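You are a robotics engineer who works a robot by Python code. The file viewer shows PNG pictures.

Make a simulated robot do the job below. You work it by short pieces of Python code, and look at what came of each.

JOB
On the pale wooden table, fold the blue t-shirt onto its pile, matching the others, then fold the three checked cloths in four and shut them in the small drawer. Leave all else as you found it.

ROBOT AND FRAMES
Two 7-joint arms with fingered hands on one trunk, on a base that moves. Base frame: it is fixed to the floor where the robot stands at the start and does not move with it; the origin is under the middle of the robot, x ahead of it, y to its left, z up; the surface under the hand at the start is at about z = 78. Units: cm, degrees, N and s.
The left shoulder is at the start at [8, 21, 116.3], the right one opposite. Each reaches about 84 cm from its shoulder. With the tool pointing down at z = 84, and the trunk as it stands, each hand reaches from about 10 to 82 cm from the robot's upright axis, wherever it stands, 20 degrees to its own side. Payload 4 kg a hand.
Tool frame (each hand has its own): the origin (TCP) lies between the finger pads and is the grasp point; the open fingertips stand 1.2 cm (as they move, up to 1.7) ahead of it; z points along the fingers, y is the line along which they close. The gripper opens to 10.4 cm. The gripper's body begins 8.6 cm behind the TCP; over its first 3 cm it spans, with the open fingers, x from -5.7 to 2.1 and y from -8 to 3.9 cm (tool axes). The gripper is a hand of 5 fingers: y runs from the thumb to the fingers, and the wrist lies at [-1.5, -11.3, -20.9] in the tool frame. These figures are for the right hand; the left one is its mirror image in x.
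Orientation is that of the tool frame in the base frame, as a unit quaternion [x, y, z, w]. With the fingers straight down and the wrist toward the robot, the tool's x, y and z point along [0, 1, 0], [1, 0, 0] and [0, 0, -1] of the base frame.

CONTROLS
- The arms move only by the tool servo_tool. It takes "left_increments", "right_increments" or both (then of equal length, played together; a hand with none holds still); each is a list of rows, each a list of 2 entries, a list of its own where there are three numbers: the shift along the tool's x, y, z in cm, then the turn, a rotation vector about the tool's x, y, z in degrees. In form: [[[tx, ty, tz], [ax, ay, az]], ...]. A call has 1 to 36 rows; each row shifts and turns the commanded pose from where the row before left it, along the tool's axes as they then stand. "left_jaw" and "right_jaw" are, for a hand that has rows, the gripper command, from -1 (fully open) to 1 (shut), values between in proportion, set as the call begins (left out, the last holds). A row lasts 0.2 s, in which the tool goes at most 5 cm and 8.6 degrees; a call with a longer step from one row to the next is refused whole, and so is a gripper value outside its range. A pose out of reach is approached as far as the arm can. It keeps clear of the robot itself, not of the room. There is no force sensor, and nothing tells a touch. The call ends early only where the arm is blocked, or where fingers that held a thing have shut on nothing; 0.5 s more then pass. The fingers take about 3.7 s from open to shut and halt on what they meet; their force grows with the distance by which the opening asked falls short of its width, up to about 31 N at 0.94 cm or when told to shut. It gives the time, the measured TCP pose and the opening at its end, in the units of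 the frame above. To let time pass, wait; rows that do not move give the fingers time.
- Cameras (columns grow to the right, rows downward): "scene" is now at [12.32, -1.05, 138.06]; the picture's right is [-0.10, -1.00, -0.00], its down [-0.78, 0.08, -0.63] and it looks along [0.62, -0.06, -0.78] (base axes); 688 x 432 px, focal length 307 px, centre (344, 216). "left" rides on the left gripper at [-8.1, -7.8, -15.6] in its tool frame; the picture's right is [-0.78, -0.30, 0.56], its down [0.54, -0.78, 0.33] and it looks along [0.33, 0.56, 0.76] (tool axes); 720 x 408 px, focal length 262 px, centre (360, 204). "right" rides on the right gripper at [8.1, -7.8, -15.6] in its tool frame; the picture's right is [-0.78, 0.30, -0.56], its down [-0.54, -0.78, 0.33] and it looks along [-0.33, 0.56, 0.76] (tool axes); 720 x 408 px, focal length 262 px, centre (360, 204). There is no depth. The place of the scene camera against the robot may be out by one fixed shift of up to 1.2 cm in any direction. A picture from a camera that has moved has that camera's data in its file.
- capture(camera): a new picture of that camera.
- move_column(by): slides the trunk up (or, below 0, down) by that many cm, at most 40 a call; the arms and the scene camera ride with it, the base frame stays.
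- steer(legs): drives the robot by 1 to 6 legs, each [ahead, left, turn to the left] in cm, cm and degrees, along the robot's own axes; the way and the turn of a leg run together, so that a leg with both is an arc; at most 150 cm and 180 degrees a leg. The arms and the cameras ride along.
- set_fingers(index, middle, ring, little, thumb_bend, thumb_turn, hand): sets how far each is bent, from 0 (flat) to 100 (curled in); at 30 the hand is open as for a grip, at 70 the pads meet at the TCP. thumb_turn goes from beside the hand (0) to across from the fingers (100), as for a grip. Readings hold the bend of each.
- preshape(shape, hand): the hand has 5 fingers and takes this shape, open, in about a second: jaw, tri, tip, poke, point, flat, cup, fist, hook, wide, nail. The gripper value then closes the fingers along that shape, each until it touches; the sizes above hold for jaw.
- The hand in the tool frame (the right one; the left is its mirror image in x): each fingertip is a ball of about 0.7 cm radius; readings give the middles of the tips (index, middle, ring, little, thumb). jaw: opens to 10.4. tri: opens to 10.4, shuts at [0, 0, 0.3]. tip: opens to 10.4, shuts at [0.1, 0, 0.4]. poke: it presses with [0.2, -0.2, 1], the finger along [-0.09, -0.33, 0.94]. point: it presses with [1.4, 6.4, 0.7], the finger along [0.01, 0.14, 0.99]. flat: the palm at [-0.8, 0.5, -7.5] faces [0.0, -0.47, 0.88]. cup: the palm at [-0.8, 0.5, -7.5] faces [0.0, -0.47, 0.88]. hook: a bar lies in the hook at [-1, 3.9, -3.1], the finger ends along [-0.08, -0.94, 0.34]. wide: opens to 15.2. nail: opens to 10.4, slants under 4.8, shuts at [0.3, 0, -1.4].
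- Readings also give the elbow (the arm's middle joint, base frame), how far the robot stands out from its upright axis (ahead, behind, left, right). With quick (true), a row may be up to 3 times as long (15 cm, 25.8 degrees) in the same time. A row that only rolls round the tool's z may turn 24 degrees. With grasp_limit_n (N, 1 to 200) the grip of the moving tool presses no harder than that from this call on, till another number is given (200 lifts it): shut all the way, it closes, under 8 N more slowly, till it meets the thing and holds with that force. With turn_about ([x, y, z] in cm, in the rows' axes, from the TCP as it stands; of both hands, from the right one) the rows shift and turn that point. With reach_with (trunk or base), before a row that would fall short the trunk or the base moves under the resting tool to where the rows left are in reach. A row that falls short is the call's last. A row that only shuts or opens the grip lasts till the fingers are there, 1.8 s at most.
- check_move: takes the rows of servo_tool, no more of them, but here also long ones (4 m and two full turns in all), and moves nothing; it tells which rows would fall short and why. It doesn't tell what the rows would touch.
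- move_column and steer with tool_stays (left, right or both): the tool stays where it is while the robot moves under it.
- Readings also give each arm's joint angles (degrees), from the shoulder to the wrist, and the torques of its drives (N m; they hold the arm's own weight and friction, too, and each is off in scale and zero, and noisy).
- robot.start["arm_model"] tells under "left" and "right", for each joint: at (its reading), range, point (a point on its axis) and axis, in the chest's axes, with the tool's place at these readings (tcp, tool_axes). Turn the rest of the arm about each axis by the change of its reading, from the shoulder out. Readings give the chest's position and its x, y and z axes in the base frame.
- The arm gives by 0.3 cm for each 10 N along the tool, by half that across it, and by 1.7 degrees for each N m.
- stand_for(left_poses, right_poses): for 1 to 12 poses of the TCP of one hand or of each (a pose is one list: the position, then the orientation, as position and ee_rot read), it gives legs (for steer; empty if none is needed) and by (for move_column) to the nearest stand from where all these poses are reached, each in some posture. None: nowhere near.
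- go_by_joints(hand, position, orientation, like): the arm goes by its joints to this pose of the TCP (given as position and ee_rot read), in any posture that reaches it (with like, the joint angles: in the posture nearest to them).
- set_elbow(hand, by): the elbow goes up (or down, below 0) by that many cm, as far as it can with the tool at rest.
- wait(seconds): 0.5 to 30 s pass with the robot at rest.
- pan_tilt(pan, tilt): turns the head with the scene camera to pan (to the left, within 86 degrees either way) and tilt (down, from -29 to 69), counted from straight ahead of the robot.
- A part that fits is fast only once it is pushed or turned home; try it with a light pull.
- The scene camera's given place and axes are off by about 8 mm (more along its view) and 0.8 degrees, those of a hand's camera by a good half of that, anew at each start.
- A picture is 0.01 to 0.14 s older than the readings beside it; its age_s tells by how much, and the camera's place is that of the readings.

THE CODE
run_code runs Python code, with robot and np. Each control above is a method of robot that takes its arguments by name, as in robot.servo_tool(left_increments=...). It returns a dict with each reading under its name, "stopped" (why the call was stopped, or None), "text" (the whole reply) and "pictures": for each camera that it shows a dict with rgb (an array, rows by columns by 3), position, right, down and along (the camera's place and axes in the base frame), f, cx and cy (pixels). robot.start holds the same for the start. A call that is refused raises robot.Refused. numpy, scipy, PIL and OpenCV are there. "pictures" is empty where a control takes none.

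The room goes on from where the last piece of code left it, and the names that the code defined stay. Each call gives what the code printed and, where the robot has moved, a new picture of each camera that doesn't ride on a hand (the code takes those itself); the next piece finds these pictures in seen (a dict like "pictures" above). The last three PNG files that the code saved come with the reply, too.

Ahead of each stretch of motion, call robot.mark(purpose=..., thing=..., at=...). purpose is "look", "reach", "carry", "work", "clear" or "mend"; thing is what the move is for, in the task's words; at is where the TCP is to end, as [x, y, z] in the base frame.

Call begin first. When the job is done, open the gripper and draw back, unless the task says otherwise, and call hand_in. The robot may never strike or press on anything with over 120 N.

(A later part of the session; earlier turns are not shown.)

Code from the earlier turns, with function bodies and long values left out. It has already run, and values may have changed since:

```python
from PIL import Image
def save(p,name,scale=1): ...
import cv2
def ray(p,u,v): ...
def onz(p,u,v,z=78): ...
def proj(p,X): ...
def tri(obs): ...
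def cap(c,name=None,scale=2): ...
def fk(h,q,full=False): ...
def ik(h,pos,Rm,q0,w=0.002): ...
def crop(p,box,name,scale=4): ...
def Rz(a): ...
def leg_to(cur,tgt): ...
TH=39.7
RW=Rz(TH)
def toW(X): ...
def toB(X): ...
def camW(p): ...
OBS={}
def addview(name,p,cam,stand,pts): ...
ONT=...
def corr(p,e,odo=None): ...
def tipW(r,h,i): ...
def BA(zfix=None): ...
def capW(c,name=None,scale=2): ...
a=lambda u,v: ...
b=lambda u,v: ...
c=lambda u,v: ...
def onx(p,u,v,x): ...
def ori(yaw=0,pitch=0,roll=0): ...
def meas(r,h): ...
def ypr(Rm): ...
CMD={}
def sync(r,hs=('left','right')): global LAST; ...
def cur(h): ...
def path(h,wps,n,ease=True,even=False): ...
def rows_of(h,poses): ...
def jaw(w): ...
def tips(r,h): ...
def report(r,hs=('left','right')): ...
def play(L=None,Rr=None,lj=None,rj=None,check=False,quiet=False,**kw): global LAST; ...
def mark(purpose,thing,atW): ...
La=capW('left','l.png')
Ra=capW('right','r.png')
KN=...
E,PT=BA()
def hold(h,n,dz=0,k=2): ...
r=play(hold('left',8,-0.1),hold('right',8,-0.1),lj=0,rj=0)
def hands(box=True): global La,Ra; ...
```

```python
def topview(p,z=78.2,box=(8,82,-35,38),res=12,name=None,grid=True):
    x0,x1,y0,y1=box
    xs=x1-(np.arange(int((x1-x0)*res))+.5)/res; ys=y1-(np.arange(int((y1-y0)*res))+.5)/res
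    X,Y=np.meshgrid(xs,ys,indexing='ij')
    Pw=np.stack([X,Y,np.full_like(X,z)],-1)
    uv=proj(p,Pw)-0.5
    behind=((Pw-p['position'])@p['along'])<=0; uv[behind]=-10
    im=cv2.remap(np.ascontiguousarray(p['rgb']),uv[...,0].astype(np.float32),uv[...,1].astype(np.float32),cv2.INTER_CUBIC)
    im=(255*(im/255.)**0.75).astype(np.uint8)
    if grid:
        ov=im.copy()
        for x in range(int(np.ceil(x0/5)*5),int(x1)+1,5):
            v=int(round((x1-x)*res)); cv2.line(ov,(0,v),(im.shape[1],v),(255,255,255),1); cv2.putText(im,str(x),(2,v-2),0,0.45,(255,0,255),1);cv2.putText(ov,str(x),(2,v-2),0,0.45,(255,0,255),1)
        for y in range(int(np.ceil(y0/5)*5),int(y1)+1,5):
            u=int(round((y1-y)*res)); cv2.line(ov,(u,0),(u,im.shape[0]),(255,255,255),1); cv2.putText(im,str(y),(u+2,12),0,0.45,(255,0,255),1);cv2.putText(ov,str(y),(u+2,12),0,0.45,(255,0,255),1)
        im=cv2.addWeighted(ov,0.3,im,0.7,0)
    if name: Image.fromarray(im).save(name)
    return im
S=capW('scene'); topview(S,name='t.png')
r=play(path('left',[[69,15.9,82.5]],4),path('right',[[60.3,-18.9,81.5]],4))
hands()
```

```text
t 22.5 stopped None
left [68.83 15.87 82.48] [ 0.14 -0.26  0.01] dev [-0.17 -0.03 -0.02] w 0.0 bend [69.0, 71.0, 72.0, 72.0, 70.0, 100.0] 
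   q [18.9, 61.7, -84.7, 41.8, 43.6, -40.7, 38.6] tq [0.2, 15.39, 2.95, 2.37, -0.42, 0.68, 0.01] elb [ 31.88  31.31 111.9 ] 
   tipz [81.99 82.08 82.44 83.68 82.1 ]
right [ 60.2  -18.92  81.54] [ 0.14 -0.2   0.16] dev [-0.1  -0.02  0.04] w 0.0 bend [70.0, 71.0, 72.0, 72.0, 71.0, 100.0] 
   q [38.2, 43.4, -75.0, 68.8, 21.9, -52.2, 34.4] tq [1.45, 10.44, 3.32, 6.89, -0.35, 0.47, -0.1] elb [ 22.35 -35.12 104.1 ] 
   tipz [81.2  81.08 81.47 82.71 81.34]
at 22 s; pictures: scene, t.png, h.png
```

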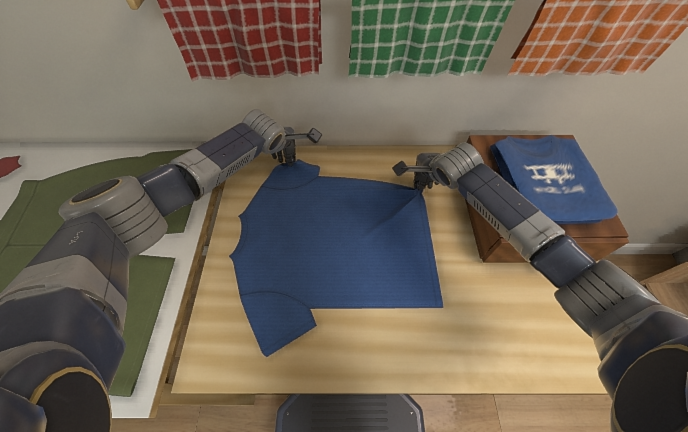

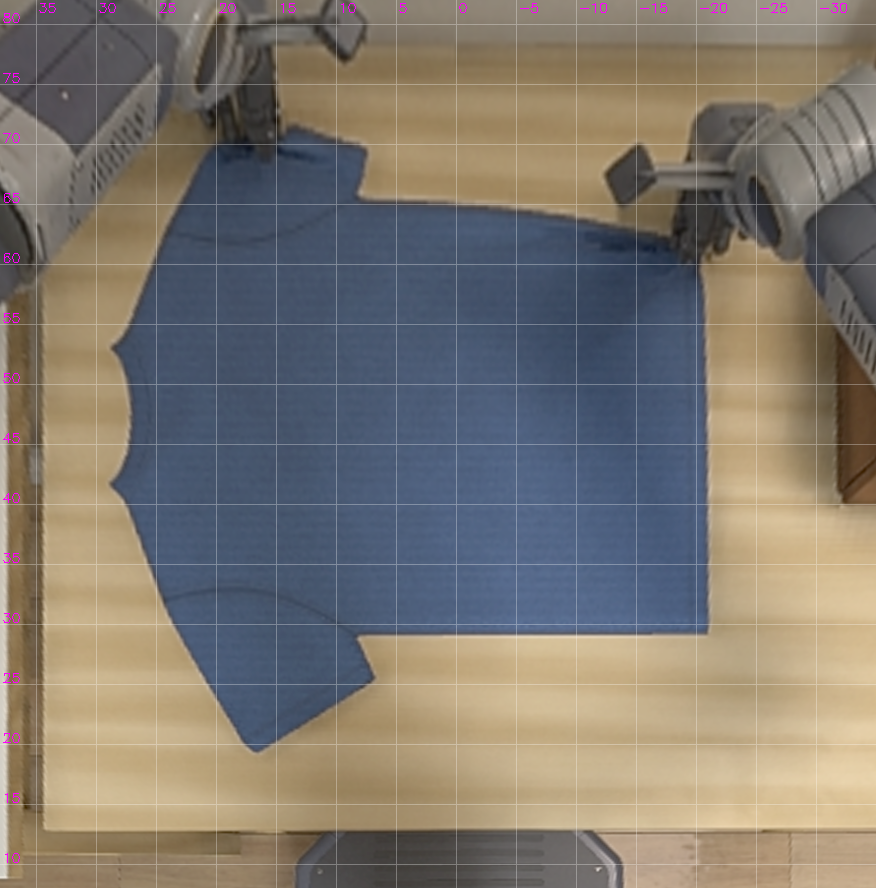

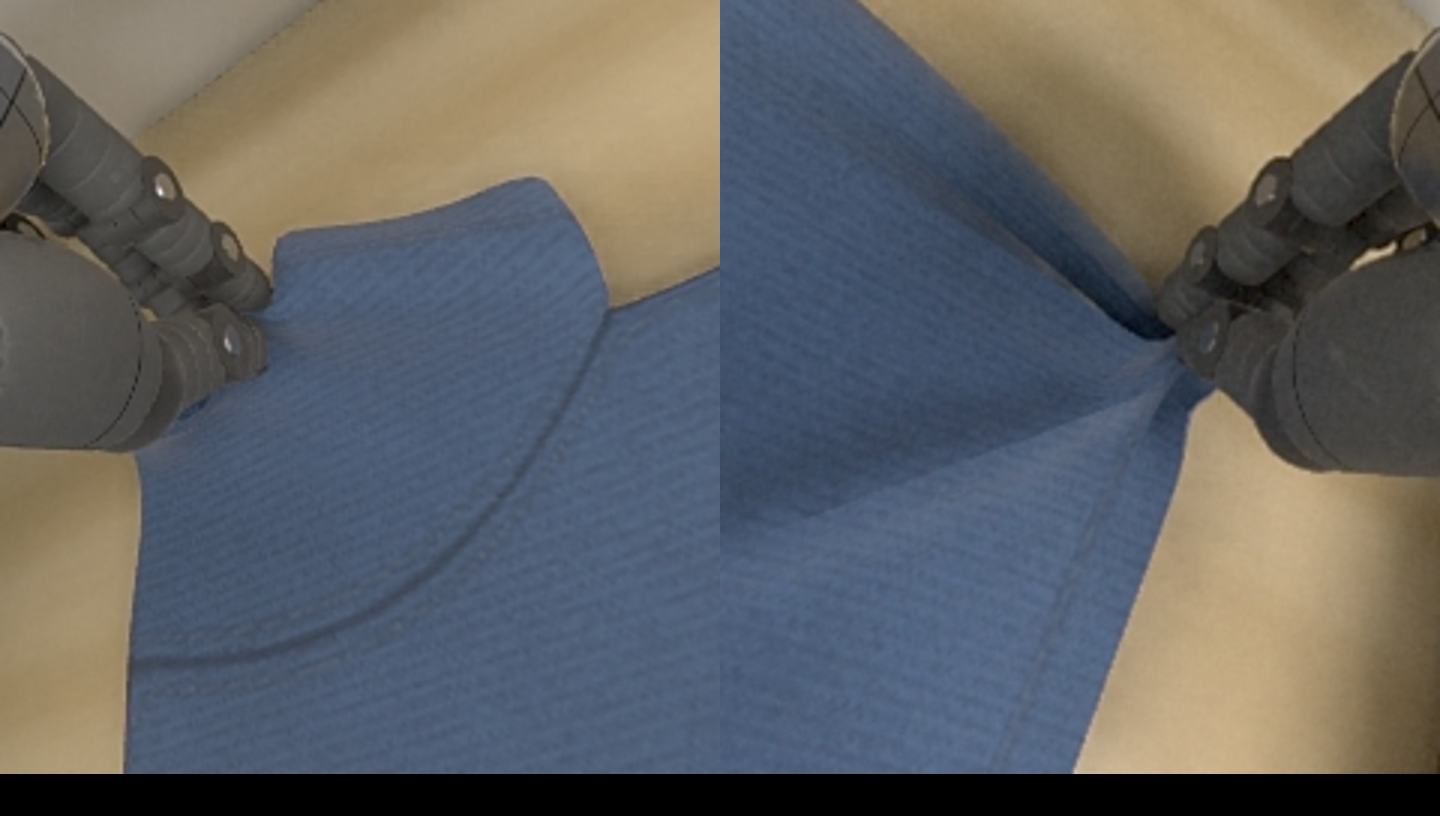

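```python
Lp=path('left',[[64.5,15.9,87,0,8],[57,16,89,0,16],[50,16,86.5,0,22],[44.8,16,81.3,0,25]],14,even=True)
Rp=path('right',[[59,-18.9,82.8,0,8],[56.5,-18.9,83.5,0,16],[54.3,-18.9,82.8,0,22],[53,-18.9,81,0,25]],14,even=True)
r=play(Lp,Rp)
hands()
S=capW('scene'); topview(S,name='t.png');
```

```text
t 26.4 stopped None
left [44.59 15.96 81.26] [-0.09 24.91 -0.29] dev [-0.21 -0.04 -0.04] w 0.0 bend [68.0, 71.0, 72.0, 72.0, 70.0, 100.0] 
   q [86.3, 37.6, -138.9, 99.6, -43.7, -46.5, 90.2] tq [0.14, 2.95, 2.51, 5.22, -0.9, 0.16, 0.01] elb [  7.46  40.41 103.5 ] 
   tipz [80.91 80.83 81.22 82.35 80.57]
right [ 52.9  -18.88  81.05] [ 0.02 24.9  -0.05] dev [-0.1   0.02  0.05] w 0.0 bend [70.0, 71.0, 72.0, 72.0, 71.0, 100.0] 
   q [93.2, 16.2, -112.5, 87.8, -23.4, -26.0, 44.2] tq [0.57, 1.49, 1.82, 9.13, -0.21, 0.59, -0.12] elb [  5.28 -30.17  97.7 ] 
   tipz [80.84 80.78 80.98 82.21 80.83]
at 26 s; pictures: scene, h.png, t.png
```

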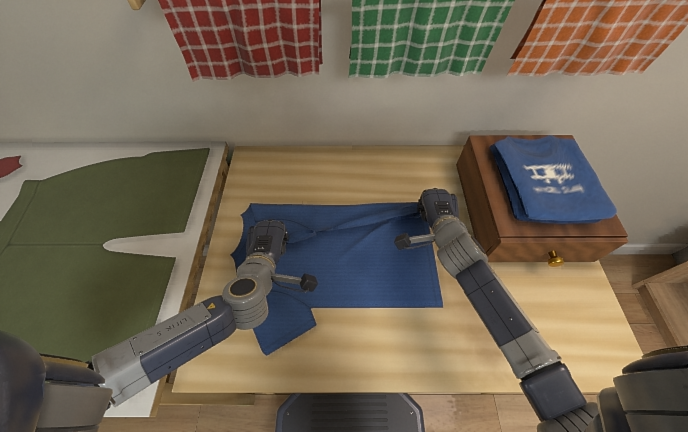

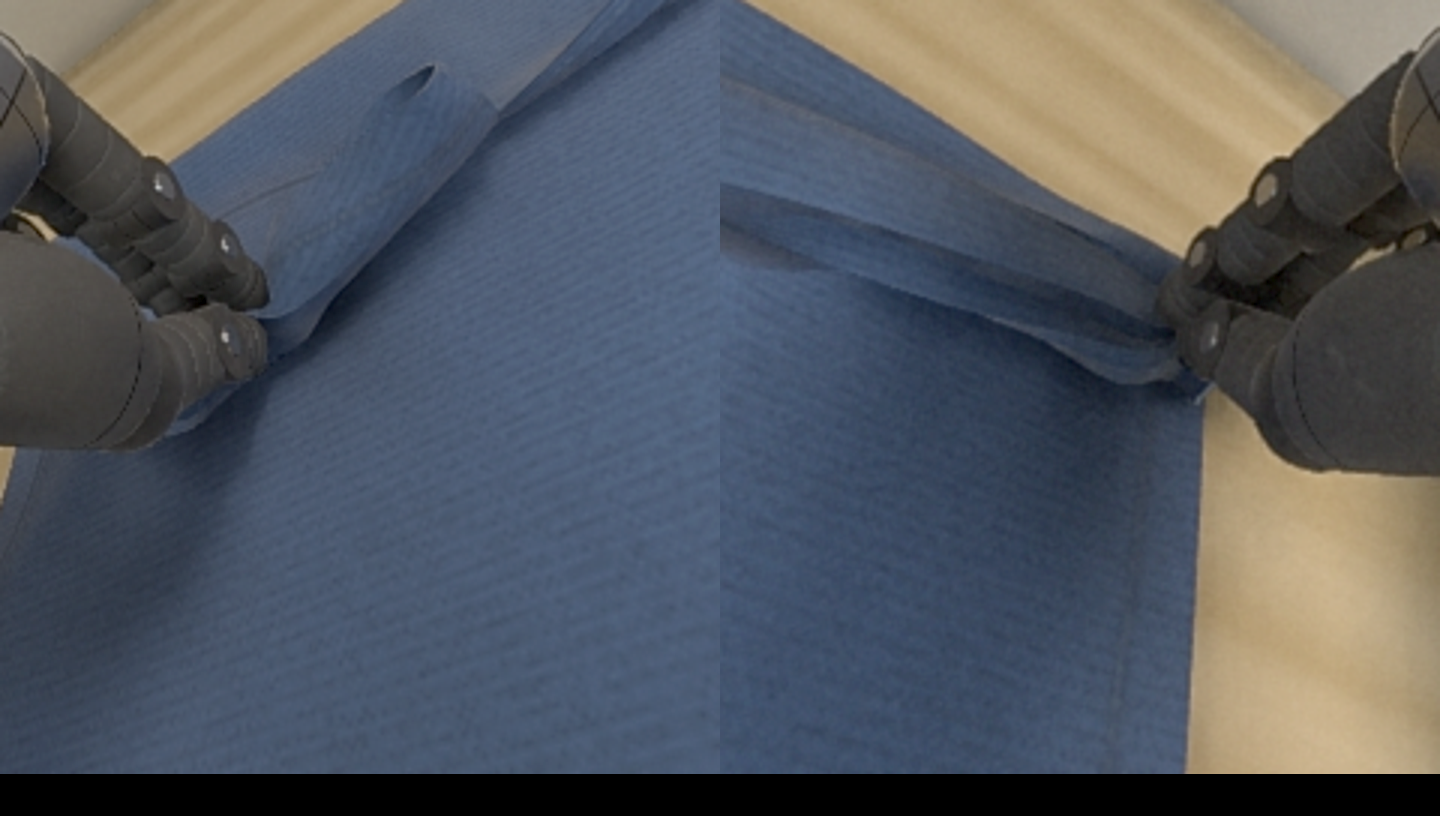

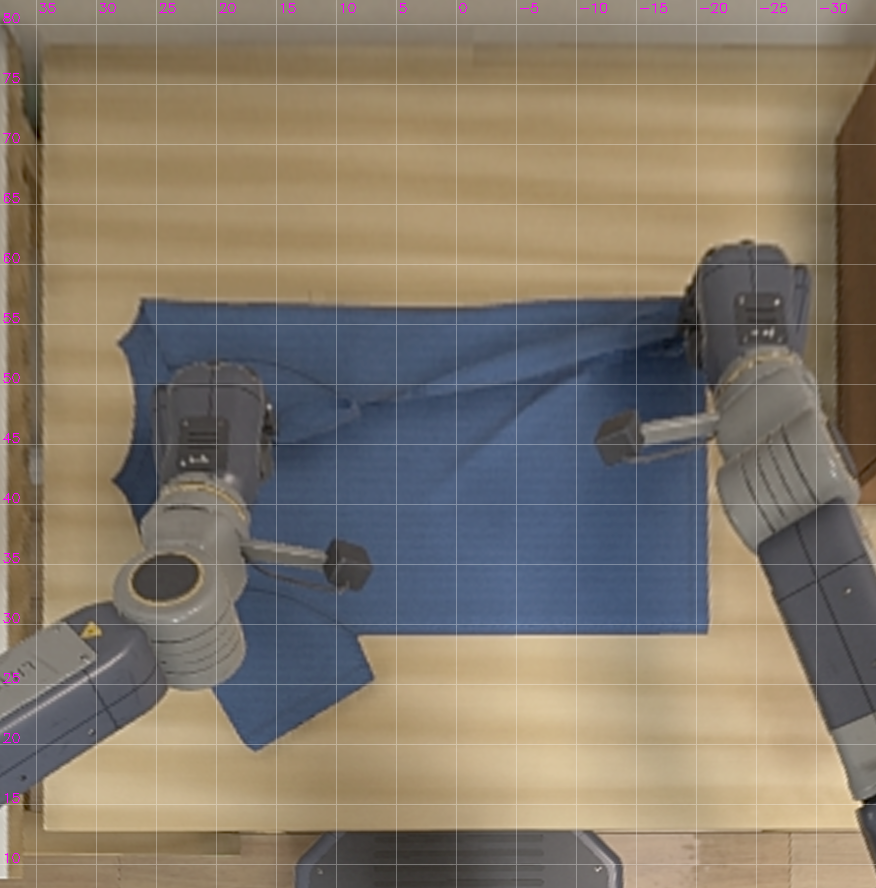

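```python
mark('clear','blue t-shirt',[42,16,81.3])
Lp=path('left',[[42,16,81.2,0,14]],8,ease=False)
Rp=path('right',[[50.3,-18.9,81.2,0,14]],8,ease=False)
r=play(Lp,Rp,lj=4.5,rj=4.5)
hands()
S=capW('scene'); topview(S,name='t.png');
```

```text
t 28.6 stopped None
left [41.78 16.   81.28] [-0.1  13.87 -0.33] dev [-0.22  0.    0.08] w 4.52 bend [53.0, 52.0, 53.0, 53.0, 52.0, 100.0] 
   q [82.5, 41.8, -136.0, 106.0, -23.3, -52.5, 78.4] tq [-0.73, 4.24, 3.28, 5.46, -0.74, 0.37, -0.03] elb [  8.96  41.9  104.9 ] 
   tipz [81.61 81.58 82.   83.19 80.22]
right [ 50.15 -18.93  81.27] [-0.14 14.13 -0.08] dev [-0.15 -0.03  0.07] w 4.55 bend [53.0, 53.0, 53.0, 53.0, 53.0, 100.0] 
   q [85.3, 22.4, -109.2, 94.0, -7.6, -41.7, 37.9] tq [1.01, 2.68, 1.95, 8.91, -0.26, 0.75, -0.04] elb [  6.7 -33.3  98.8] 
   tipz [81.6  81.7  81.97 83.28 80.2 ]
at 29 s; pictures: scene, h.png, t.png
```

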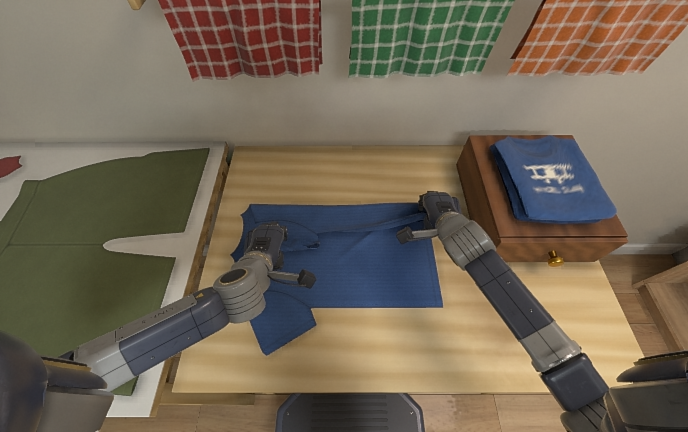

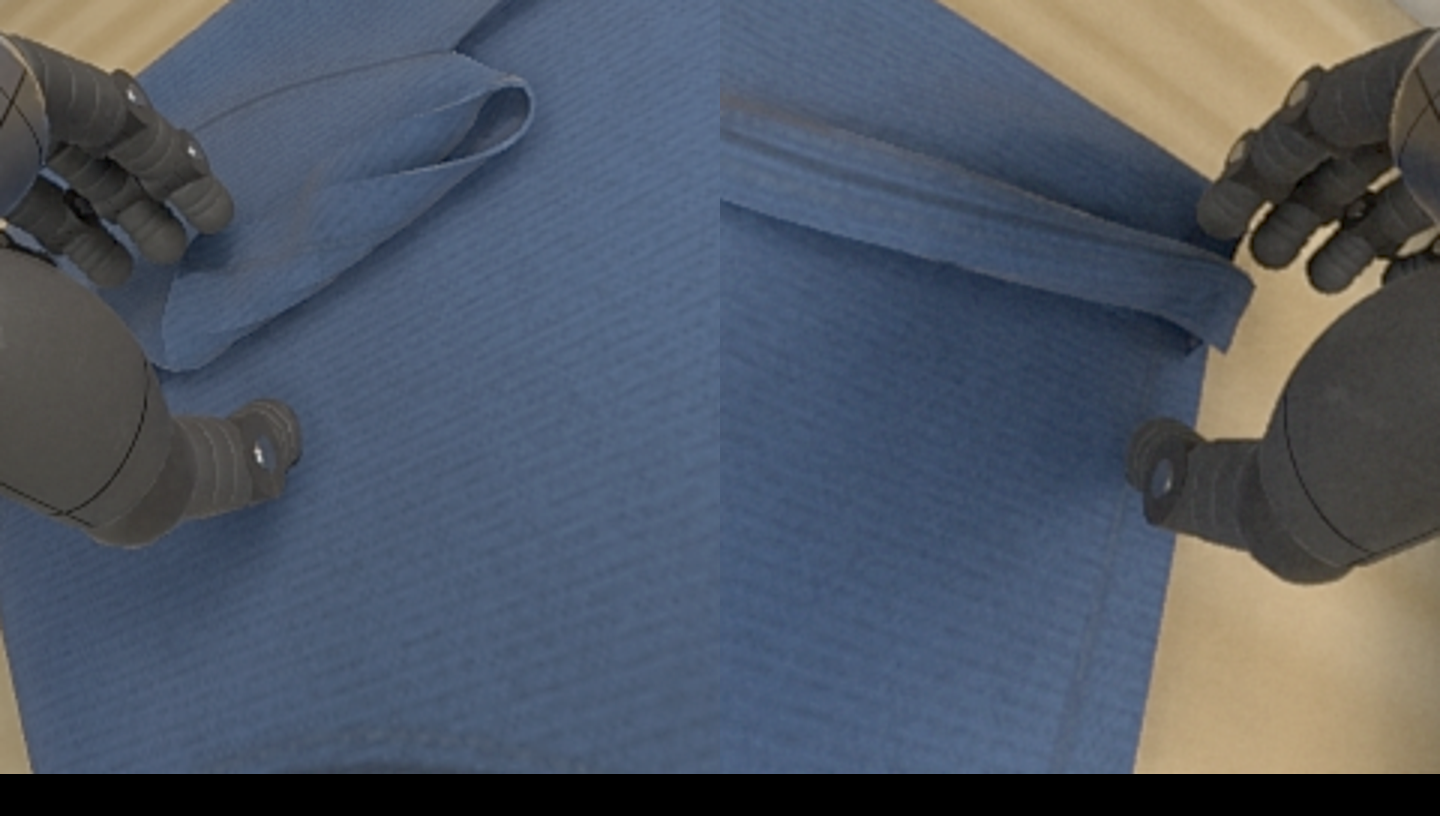

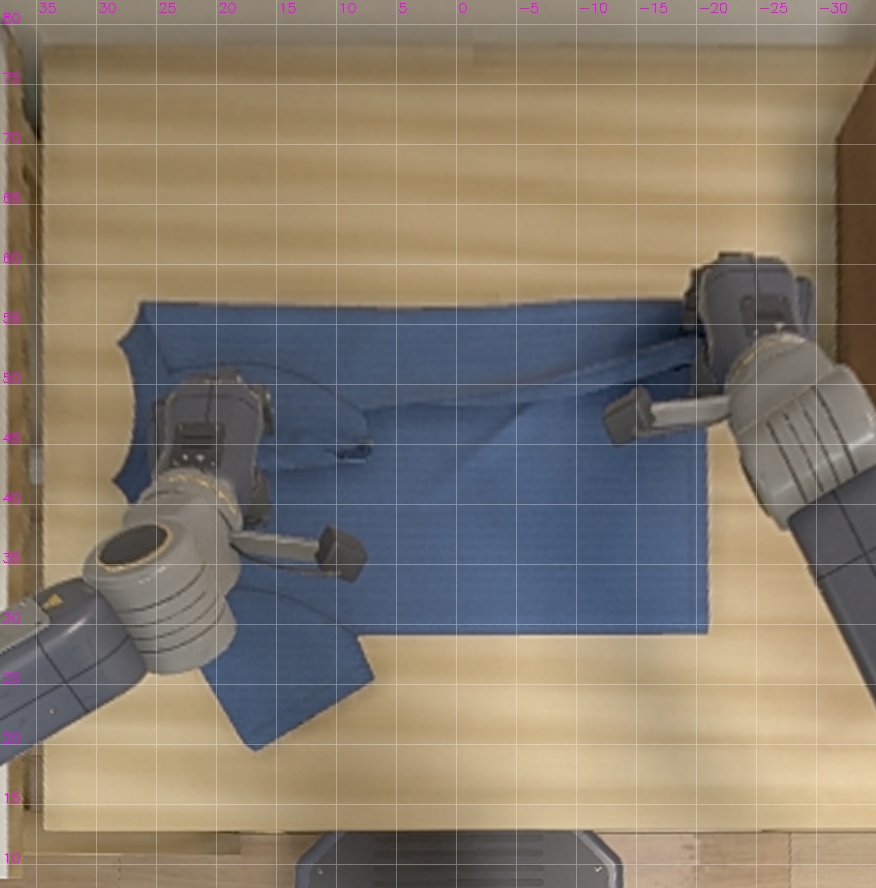

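```python
def hl(u,v,z): return onz(La,290+u/3,150+v/3,z)
def hr(u,v,z): return onz(Ra,190+(u-720)/3,150+v/3,z)
for z in (78.5,79.3):
    print(z,'L tip',hl(195,265,z),'front',hl(190,370,z),'c2',hl(330,180,z),'loop',hl(530,110,z),'| R edge',hr(1252,288,z),'front',hr(1226,350,z),hr(1190,352,z),'mid',hr(900,165,z),hr(880,245,z))
a=topview(La,78.8,(35,60,3,30),30);b=topview(Ra,78.8,(38,63,-25,2),30)
Image.fromarray(np.hstack([a,b])).save('t.png')
```

```text
78.5 L tip [46.23 18.04 78.5 ] front [42.84 18.86 78.5 ] c2 [46.17 12.92 78.5 ] loop [44.45  7.34 78.5 ] | R edge [ 54.19 -21.59  78.5 ] front [ 51.69 -21.05  78.5 ] [ 51.04 -19.94  78.5 ] mid [ 51.63 -11.2   78.5 ] [ 49.5  -11.76  78.5 ]
79.3 L tip [45.46 17.54 79.3 ] front [42.23 18.32 79.3 ] c2 [45.4  12.66 79.3 ] loop [43.77  7.36 79.3 ] | R edge [ 53.46 -21.05  79.3 ] front [ 51.08 -20.54  79.3 ] [ 50.47 -19.48  79.3 ] mid [ 51.02 -11.18  79.3 ] [ 49.   -11.71  79.3 ]
at 29 s; pictures: t.png
```

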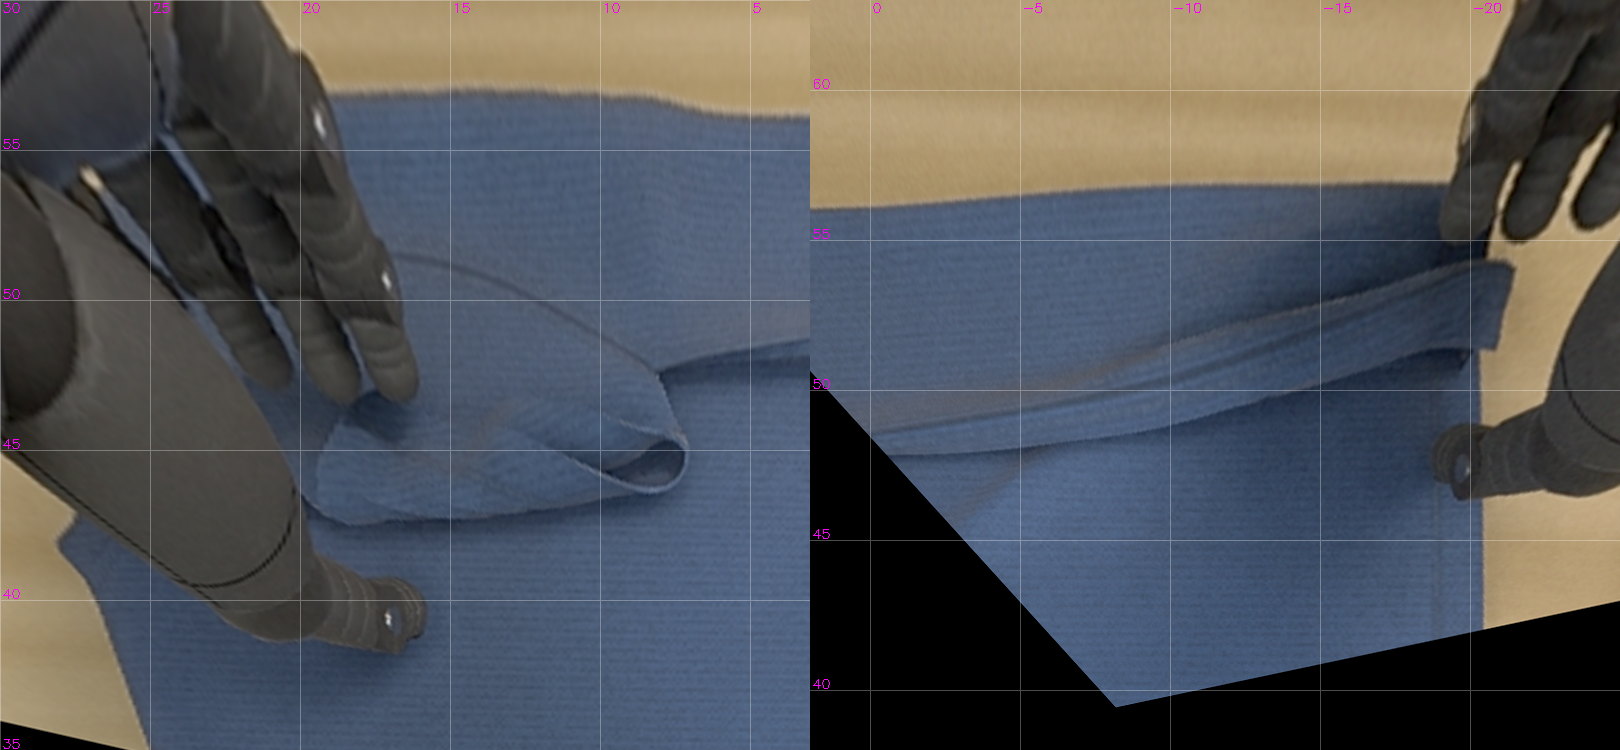

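```python
mark('work','blue t-shirt, stroke the folded edge flat',[33,14.8,80])
Lp=path('left',[[43.8,15,80.3,0,-3],[41.5,14.8,79.9,0,-4],[38,14.8,79.9,0,-4],[33.5,14.8,79.95,0,-4]],16,even=True,ease=False)
Rp=path('right',[[52.2,-17.8,80.5,0,-3],[50.3,-17.6,79.9,0,-4],[47,-17.6,79.9,0,-4],[43,-17.6,79.95,0,-4]],16,even=True,ease=False)
r=play(Lp,Rp)
hands()
S=capW('scene'); topview(S,name='t.png');
```

```text
t 32.4 stopped None
left [33.33 14.72 80.05] [-0.01 -3.99  0.15] dev [-0.17 -0.08  0.1 ] w 4.55 bend [53.0, 53.0, 53.0, 53.0, 52.0, 100.0] 
   q [80.5, 44.2, -138.8, 113.6, -4.0, -65.3, 71.5] tq [-0.8, 3.98, 2.47, 4.78, -0.56, 0.34, -0.04] elb [  9.88  42.69 105.8 ] 
   tipz [79.45 79.54 79.86 81.02 79.92]
right [ 42.9  -17.65  79.94] [-0.07 -3.95 -0.21] dev [-0.1  -0.05 -0.01] w 4.59 bend [52.0, 53.0, 53.0, 53.0, 53.0, 100.0] 
   q [84.8, 24.0, -111.1, 100.4, 4.9, -62.6, 32.8] tq [0.11, 1.9, 2.3, 7.66, -0.21, 0.41, -0.13] elb [  6.92 -34.13  99.2 ] 
   tipz [79.31 79.42 79.7  81.   79.82]
at 32 s; pictures: scene, h.png, t.png
```

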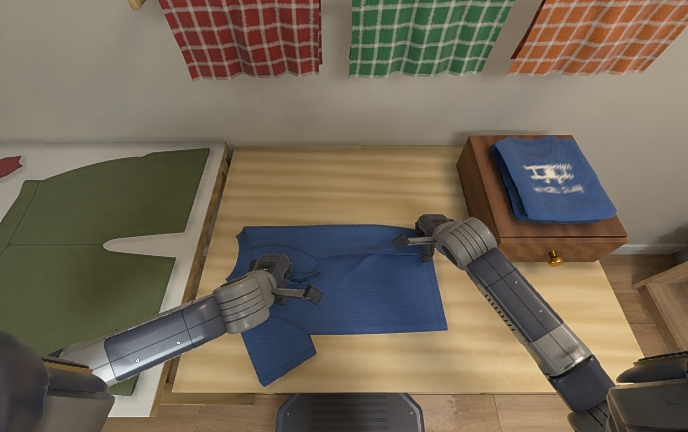

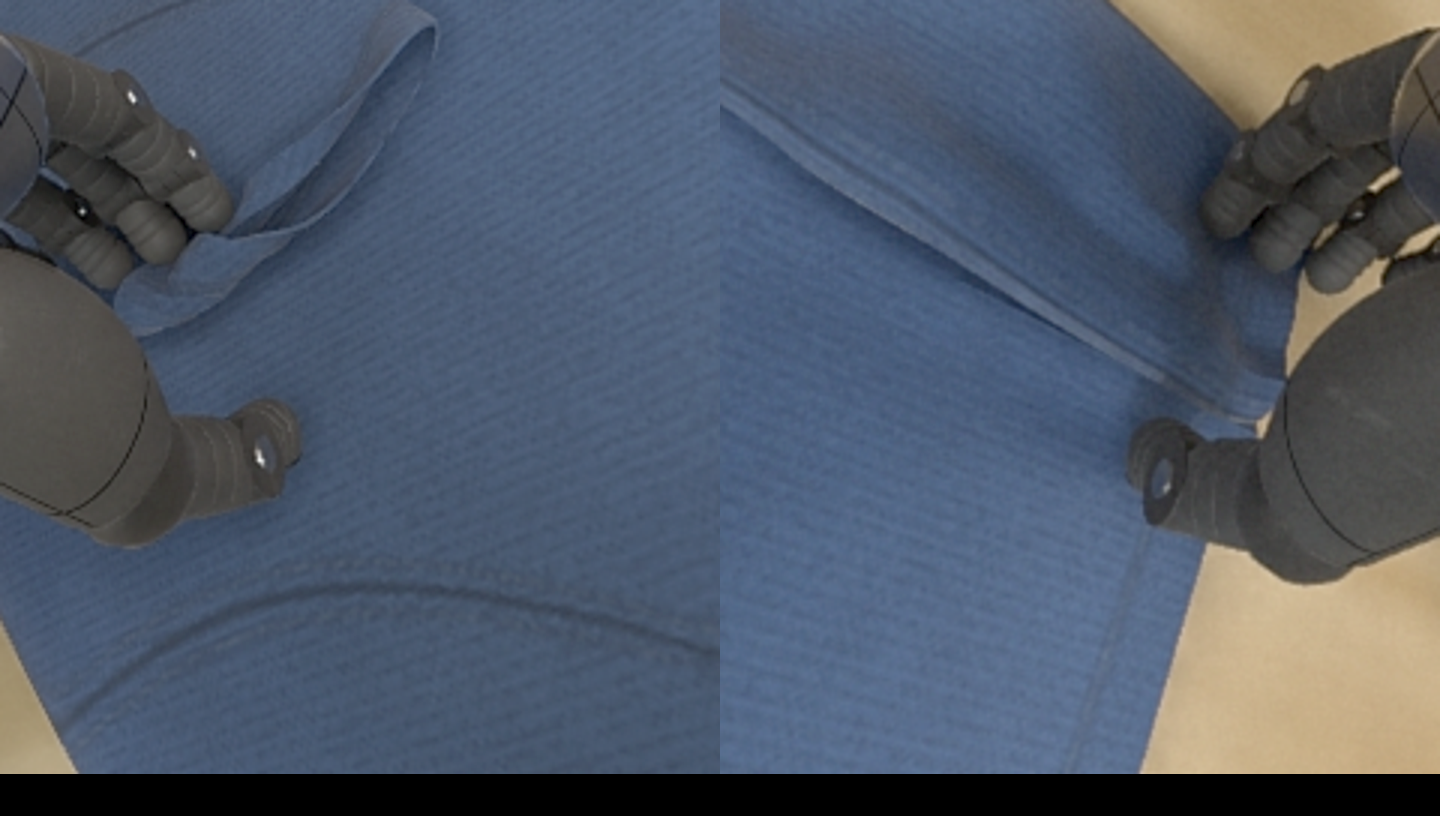

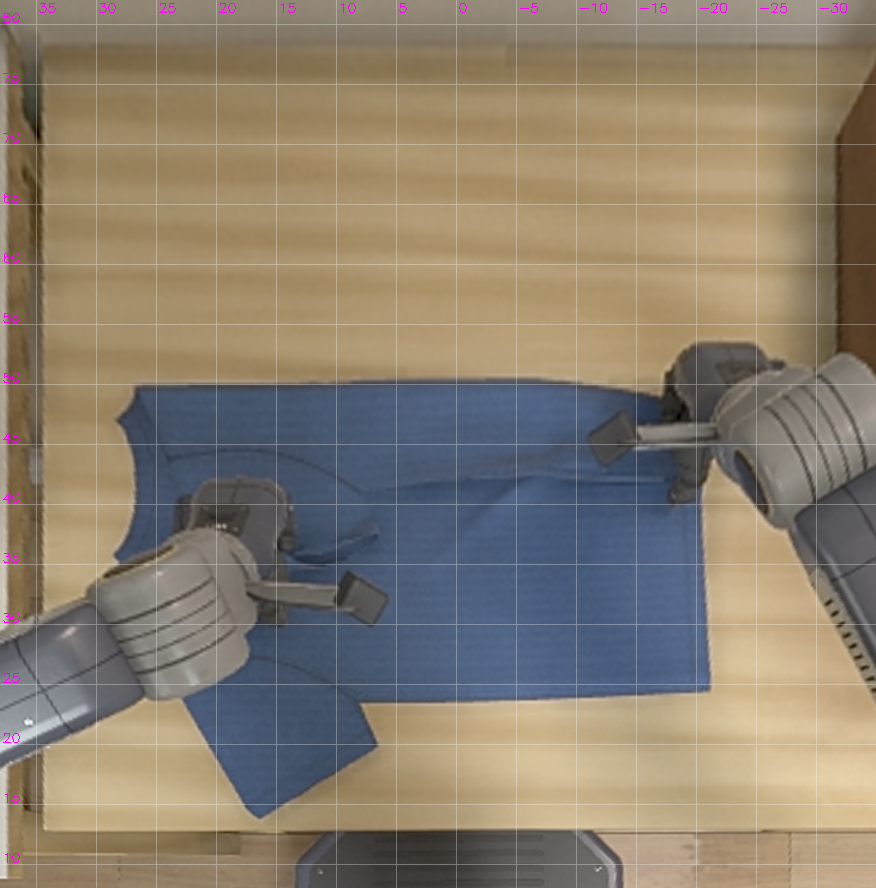

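```python
mark('reach','blue t-shirt, near sleeve and hem corner',[16,16.5,79.5])
Lp=path('left',[[33.5,14.8,83,0,-3],[30,18,87,0,0]],8)
Rp=path('right',[[43,-17.6,83,0,-3],[39,-20,87,0,0]],8)
r=play(Lp,Rp,lj=1.7,rj=1.7,quiet=True)
def baseW(r):
    b=r['robot x, y, heading']; return np.r_[toW([b[0],b[1],0])[:2],b[2]-TH]
def drive(x,y,th=0,**kw):
    global LAST
    lg=leg_to(baseW(LAST),[x,y,th]); r=robot.steer(legs=[lg],**kw); sync(r); print('base',baseW(r),r['stopped']); return r
r=drive(-12,0)
report(r)
hands()
S=capW('scene'); topview(S,box=(5,70,-35,38),name='t.png');
a=topview(La,78.4,(8,38,0,30),26);b=topview(Ra,78.4,(18,48,-28,2),26)
Image.fromarray(np.hstack([a,b])).save('t2.png')
```

```text
base [-12.13  -0.44   0.1 ] None
t 36.3 stopped None
left [18.19 17.91 87.07] [ 0.25 -0.31 -0.15] dev [0. 0. 0.] w 1.62 bend [63.0, 63.0, 63.0, 64.0, 64.0, 100.0] 
   q [90.2, 56.3, -145.8, 131.0, -7.4, -67.6, 74.4] tq [-0.85, 4.35, 2.34, 4.46, -0.71, 0.36, -0.05] elb [ -5.34  46.75 111.  ] 
   tipz [86.61 86.64 86.97 88.27 86.77]
right [ 27.27 -19.99  87.04] [-0.11 -0.01 -0.26] dev [0. 0. 0.] w 1.62 bend [63.0, 63.0, 63.0, 63.0, 64.0, 100.0] 
   q [93.4, 39.1, -121.7, 119.2, 8.2, -66.7, 42.5] tq [0.05, 3.03, 2.72, 7.12, -0.34, 0.5, -0.1] elb [ -6.74 -40.73 103.7 ] 
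   tipz [86.56 86.68 87.11 88.29 86.73]
at 36 s; pictures: scene, h.png, t.png, t2.png
```

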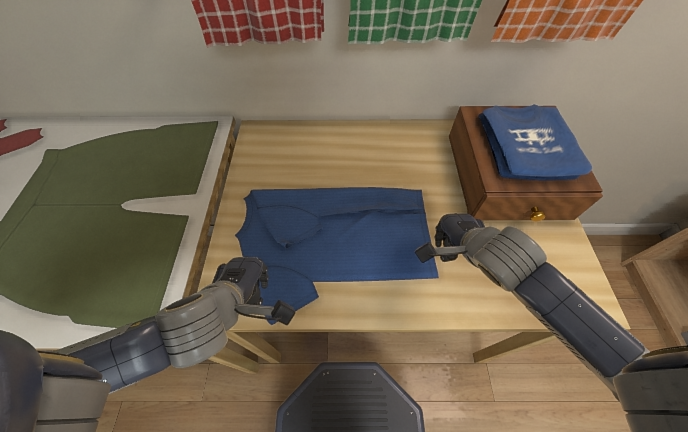

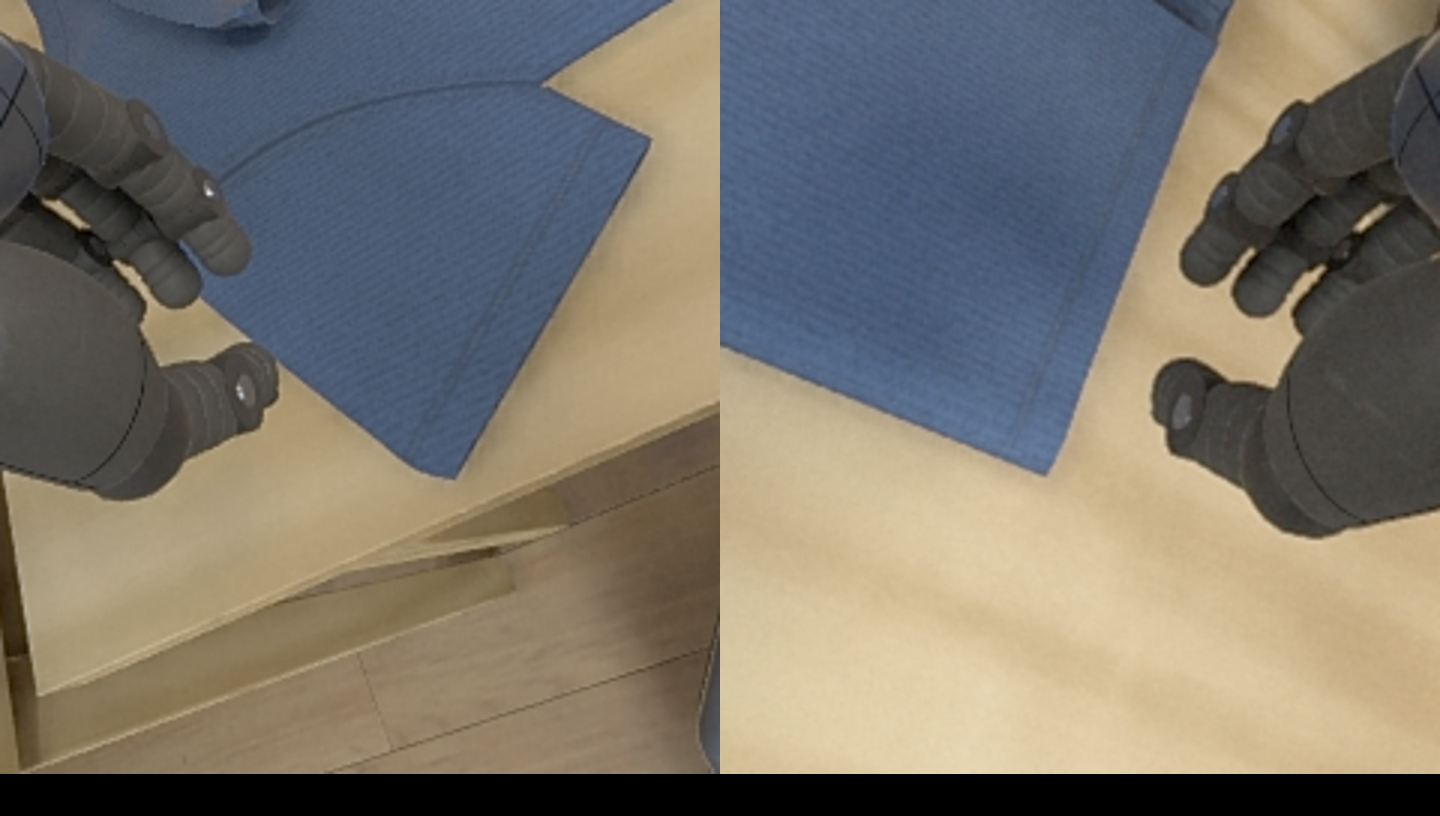

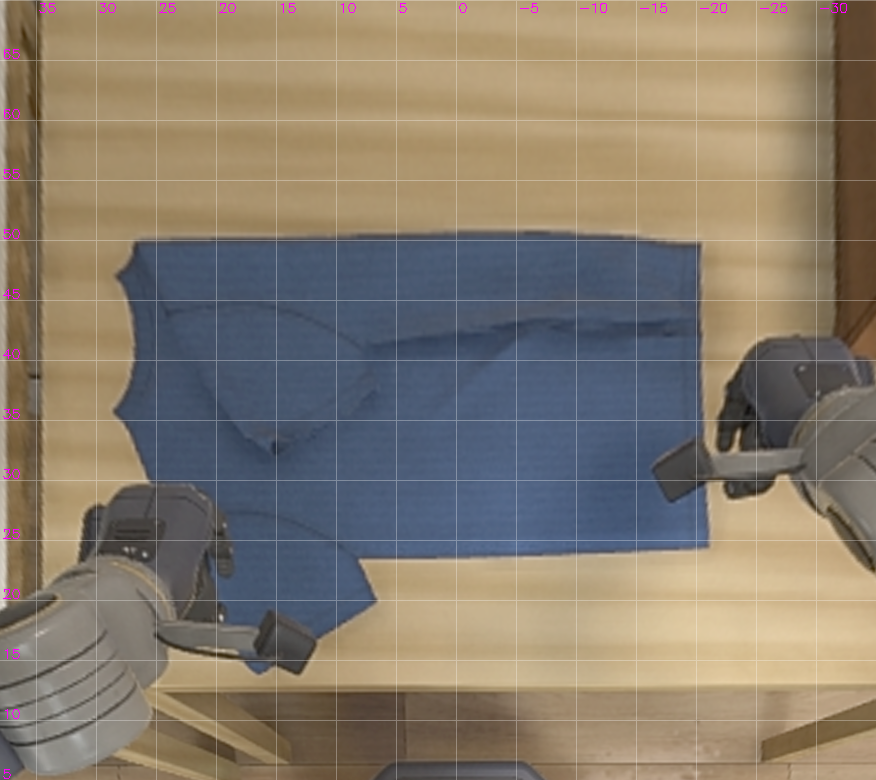

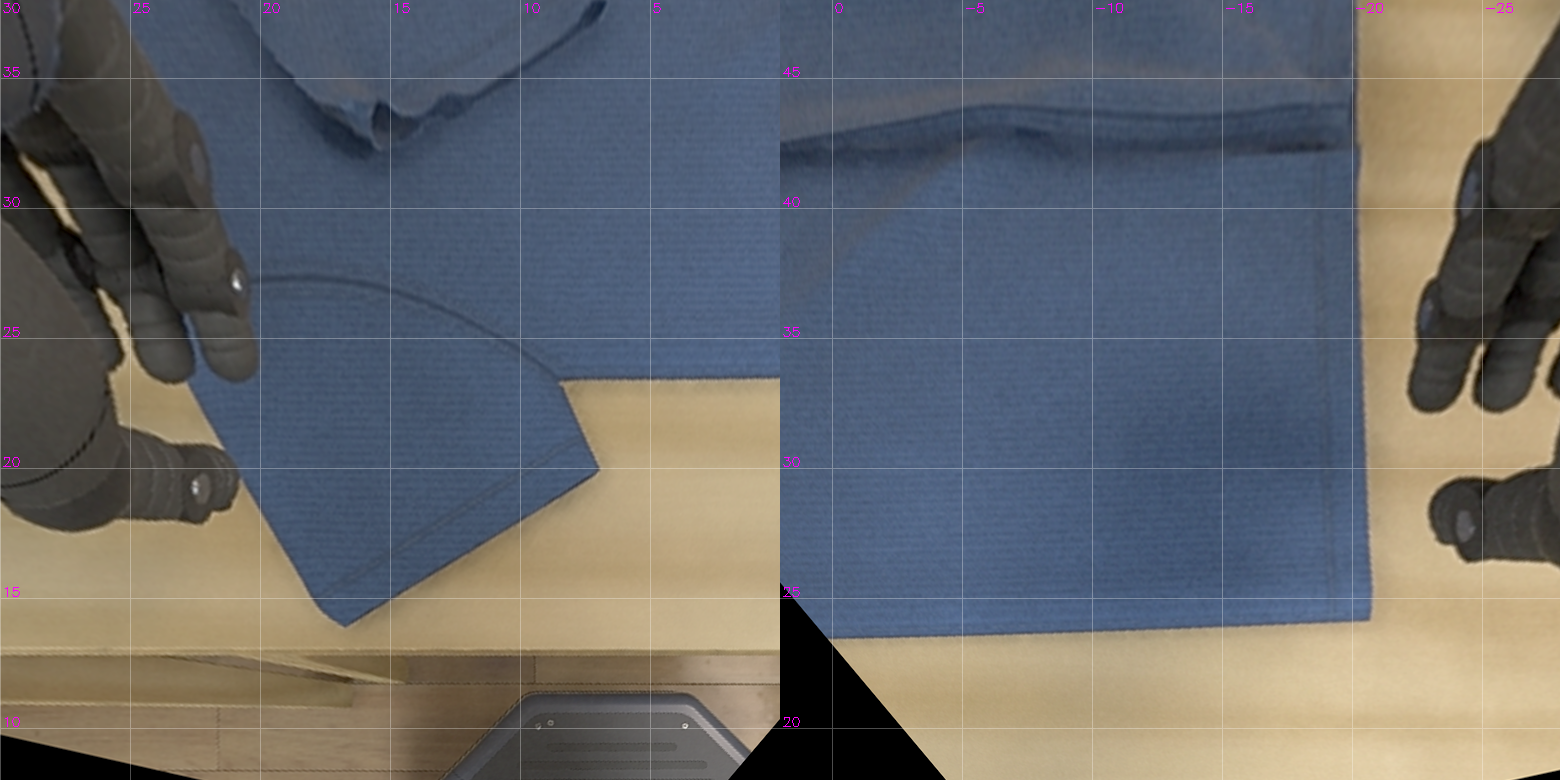

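```python
Lp=path('left',[[16.3,16.6,82],[16.15,16.5,79.1]],7)
Rp=path('right',[[26.1,-19.1,82],[26.0,-19.0,79.1]],7)
r=play(Lp,Rp)
mark('work','blue t-shirt, fold the near side in',[45.5,16.5,81.6])
def slide(h,d,n,k):
    c=cur(h); P=np.tile(c,(n,1)); P[:,:3]+=np.outer(np.minimum(np.arange(1,n+1)/k,1),d); return P
r=play(slide('left',[0.8,0,-0.05],5,3),slide('right',[0.8,0,-0.05],5,3),lj=0,rj=0)
hands()
```

```text
t 37.7 stopped None
left [17.94 17.61 86.51] [ 0.14 -0.31 -0.15] dev [1.79 1.11 7.41] w 1.62 bend [63.0, 63.0, 63.0, 64.0, 64.0, 100.0] 
   q [80.4, 61.1, -146.7, 130.2, -8.3, -69.0, 86.0] tq [-0.58, 5.11, 1.9, 4.38, -0.76, 0.11, -0.03] elb [ -0.6   47.76 113.2 ] 
   tipz [86.05 86.08 86.41 87.71 86.21]
right [ 26.65 -19.58  85.35] [-0.11 -0.01 -0.26] dev [ 0.65 -0.58  6.25] w 1.62 bend [63.0, 63.0, 63.0, 63.0, 64.0, 100.0] 
   q [92.5, 41.5, -126.2, 117.6, 5.4, -63.6, 48.3] tq [0.69, 3.62, 2.61, 7.5, -0.43, 0.46, -0.08] elb [ -6.43 -41.76 104.6 ] 
   tipz [84.87 84.99 85.42 86.6  85.04]
t 39.2 stopped None
left [18.81 17.67 86.45] [ 0.25 -0.46 -0.09] dev [1.86 1.17 7.4 ] w 0.0 bend [70.0, 71.0, 71.0, 71.0, 70.0, 100.0] 
   q [79.5, 61.0, -144.6, 129.3, -6.4, -68.5, 85.0] tq [-0.52, 5.76, 2.06, 4.77, -0.78, 0.22, 0.06] elb [ -0.31  47.64 113.2 ] 
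   tipz [85.99 86.07 86.52 87.68 86.28]
right [ 27.52 -19.58  85.25] [-0.11 -0.01 -0.26] dev [ 0.72 -0.58  6.2 ] w 0.0 bend [68.0, 71.0, 71.0, 71.0, 70.0, 100.0] 
   q [90.7, 40.7, -123.8, 116.2, 6.4, -63.7, 47.3] tq [0.82, 4.06, 2.54, 7.5, -0.46, 0.46, -0.07] elb [ -5.82 -41.49 104.3 ] 
   tipz [84.74 84.82 85.25 86.45 85.03]
at 39 s; pictures: scene, h.png
```

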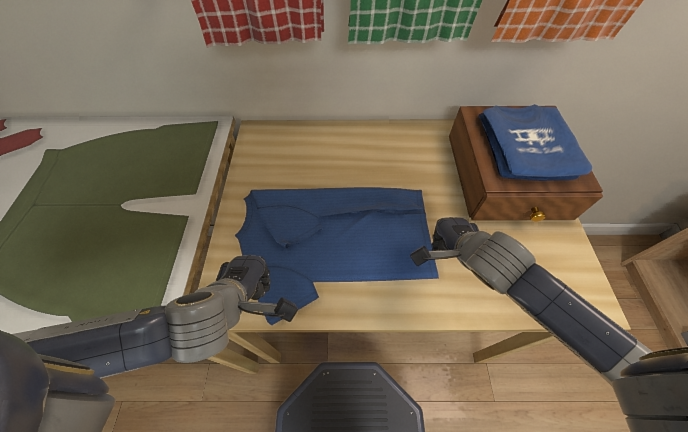

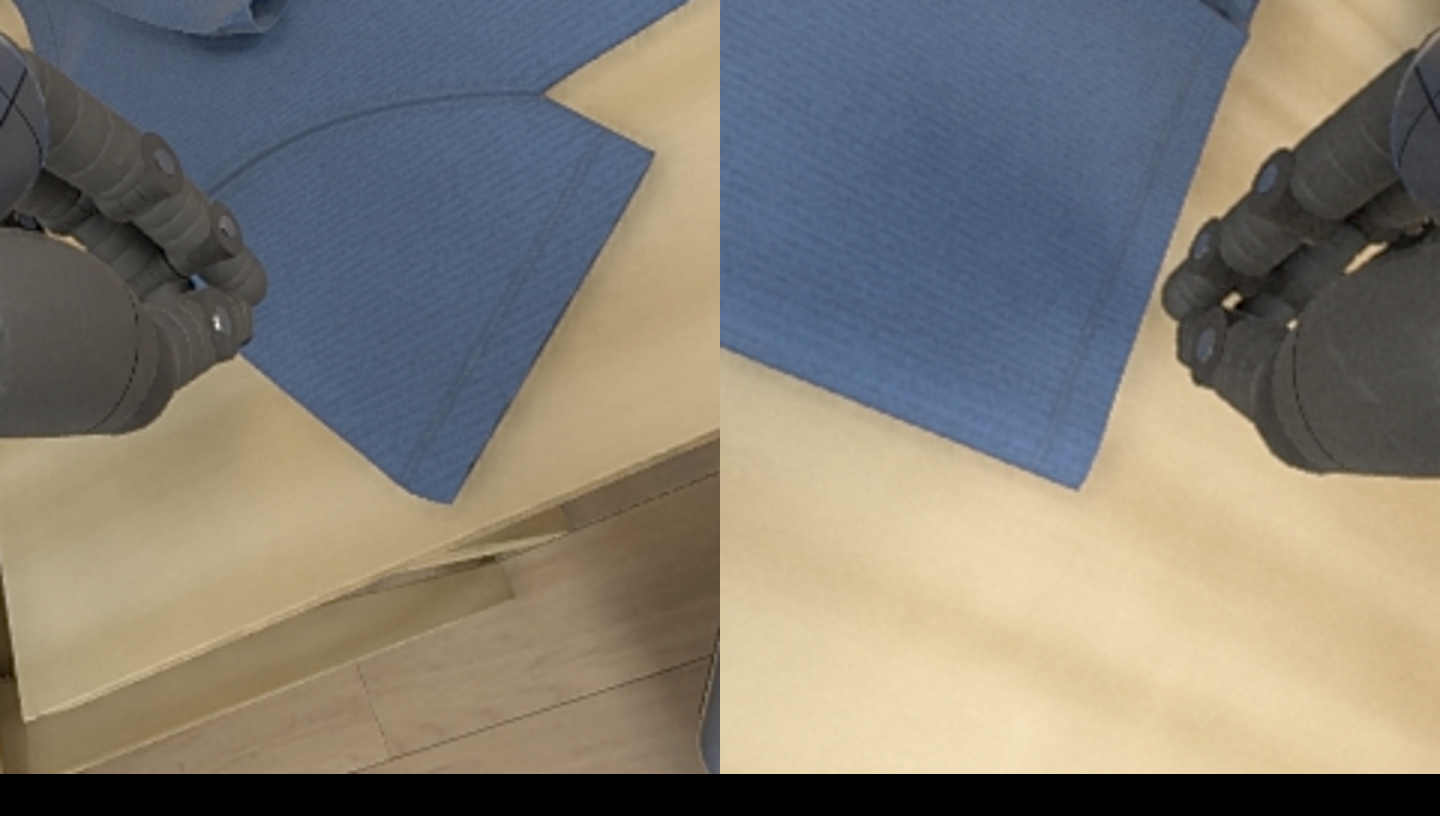

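```python
print(r['text'][:300])
sync(r)
_play0=play
def chk(L=None,Rr=None,show=True):
    a={}
    for h,ps in (('left',L),('right',Rr)):
        if ps is not None: a[h+'_increments']=rows_of(h,ps)[0]
    c=robot.check_move(**a); t=c['text']; ok=t.startswith('every row is in reach')
    if show or not ok: print('\n'.join(l for l in t.split('\n') if 'fingertips' not in l)[:700])
    return ok
def play(L=None,Rr=None,lj=None,rj=None,quiet=False,tol=1.0,**kw):
    if not chk(L,Rr,False): raise RuntimeError('out of reach')
    r=_play0(L,Rr,lj,rj,quiet=quiet,**kw)
    for h,ps in (('left',L),('right',Rr)):
        if ps is None: continue
        d=np.linalg.norm(meas(r,h)[0]-CMD[h][0])
        if d>tol or r['stopped']:
            print(r['text'][:400]); report(r); sync(r); raise RuntimeError('fell short %s %.1f'%(h,d))
    return r
def chestT(r=None):
    r=r or LAST
    return toW(r['chest position']),RW.T@np.array(r['chest axes']).T
def ikW(h,w,q0=None,dbase=(0,0,0),dth=0):
    C,CA=chestT(); C=C+np.array(dbase); CA=Rz(dth)@CA
    w=np.r_[w,np.zeros(6-len(w))]
    q0=np.array(LAST[h+'_joint angles']) if q0 is None else q0
    return ik(h,CA.T@(w[:3]-C),CA.T@ori(*w[3:]),q0)
for yaw in (0,-20,20,-40):
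    print('yaw',yaw,ikW('left',[16.15,16.5,79.1,yaw]))
    chk(path('left',[[16.3,16.6,82,yaw],[16.15,16.5,79.1,yaw]],9))
chk(None,path('right',[[26.1,-19.1,82],[26.0,-19.0,79.1]],7))
```

```text
time_s: 39.2
left_position: [0.95, 22.25, 86.45]
left_ee_rot: [0.423, 0.906, -0.004, -0.001]
left_grip_width: 0.0
left_shape: jaw
left_bend: [70.0, 71.0, 71.0, 71.0, 70.0, 100.0]
left_fingertips: [[-0.73, 0.59, 0.46], [1.12, 0.31, 0.38], [2.84, 0.29, -0.08], [4.29, 0.58, -1.24], [0.01, 0.01, 0.17]]

yaw 0 (array([  71.33,   53.09, -145.  ,  116.77,   -2.9 ,  -69.37,   86.68]), np.float64(2.7207647197786757))
left hand would fall short: row 2, 3, 4, 5, 6, 7, 8, 9 (row 2: joint 3 at its end (1 is at the shoulder); short by 0.5 cm and 0.0 degrees; another posture of the arm reaches the last pose; with reach_with the robot looks for a place from which the rows are in reach)
yaw -20 (array([  94.63,   52.62, -145.  ,  115.84,    8.85,  -44.63,   42.34]), np.float64(2.2974490280760107))
left hand would fall short: row 3, 4, 5, 6, 7, 8, 9 (row 3: joint 3 at its end (1 is at the shoulder); short by 1.0 cm and 5.0 degrees; another posture of the arm reaches the last pose; with reach_with the robot looks for a place from which the rows are in reach)
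yaw 20 (array([  52.65,   51.89, -145.  ,  114.58,   -0.97,  -89.71,  119.31]), np.float64(1.5818487426277814))
left hand would fall short: row 3, 4, 5, 6, 7, 8, 9 (row 3: joint 3 at its end (1 is at the shoulder); short by 0.7 cm and 3.0 degrees; another posture of the arm reaches the last pose; with reach_with the robot looks for a place from which the rows are in reach)
yaw -40 (array([ 105.  ,   52.47, -145.  ,  113.4 ,   30.81,  -33.42,   -0.8 ]), np.float64(0.6321038561701423))
left hand would fall short: row 9 (row 9: joint 1, 3 at its end (1 is at the shoulder); short by 1.0 cm and 0.0 degrees; another posture of the arm reaches the last pose; with reach_with the robot looks for a place from which the rows are in reach)
every row is in reach
at 39 s; pictures: scene
```

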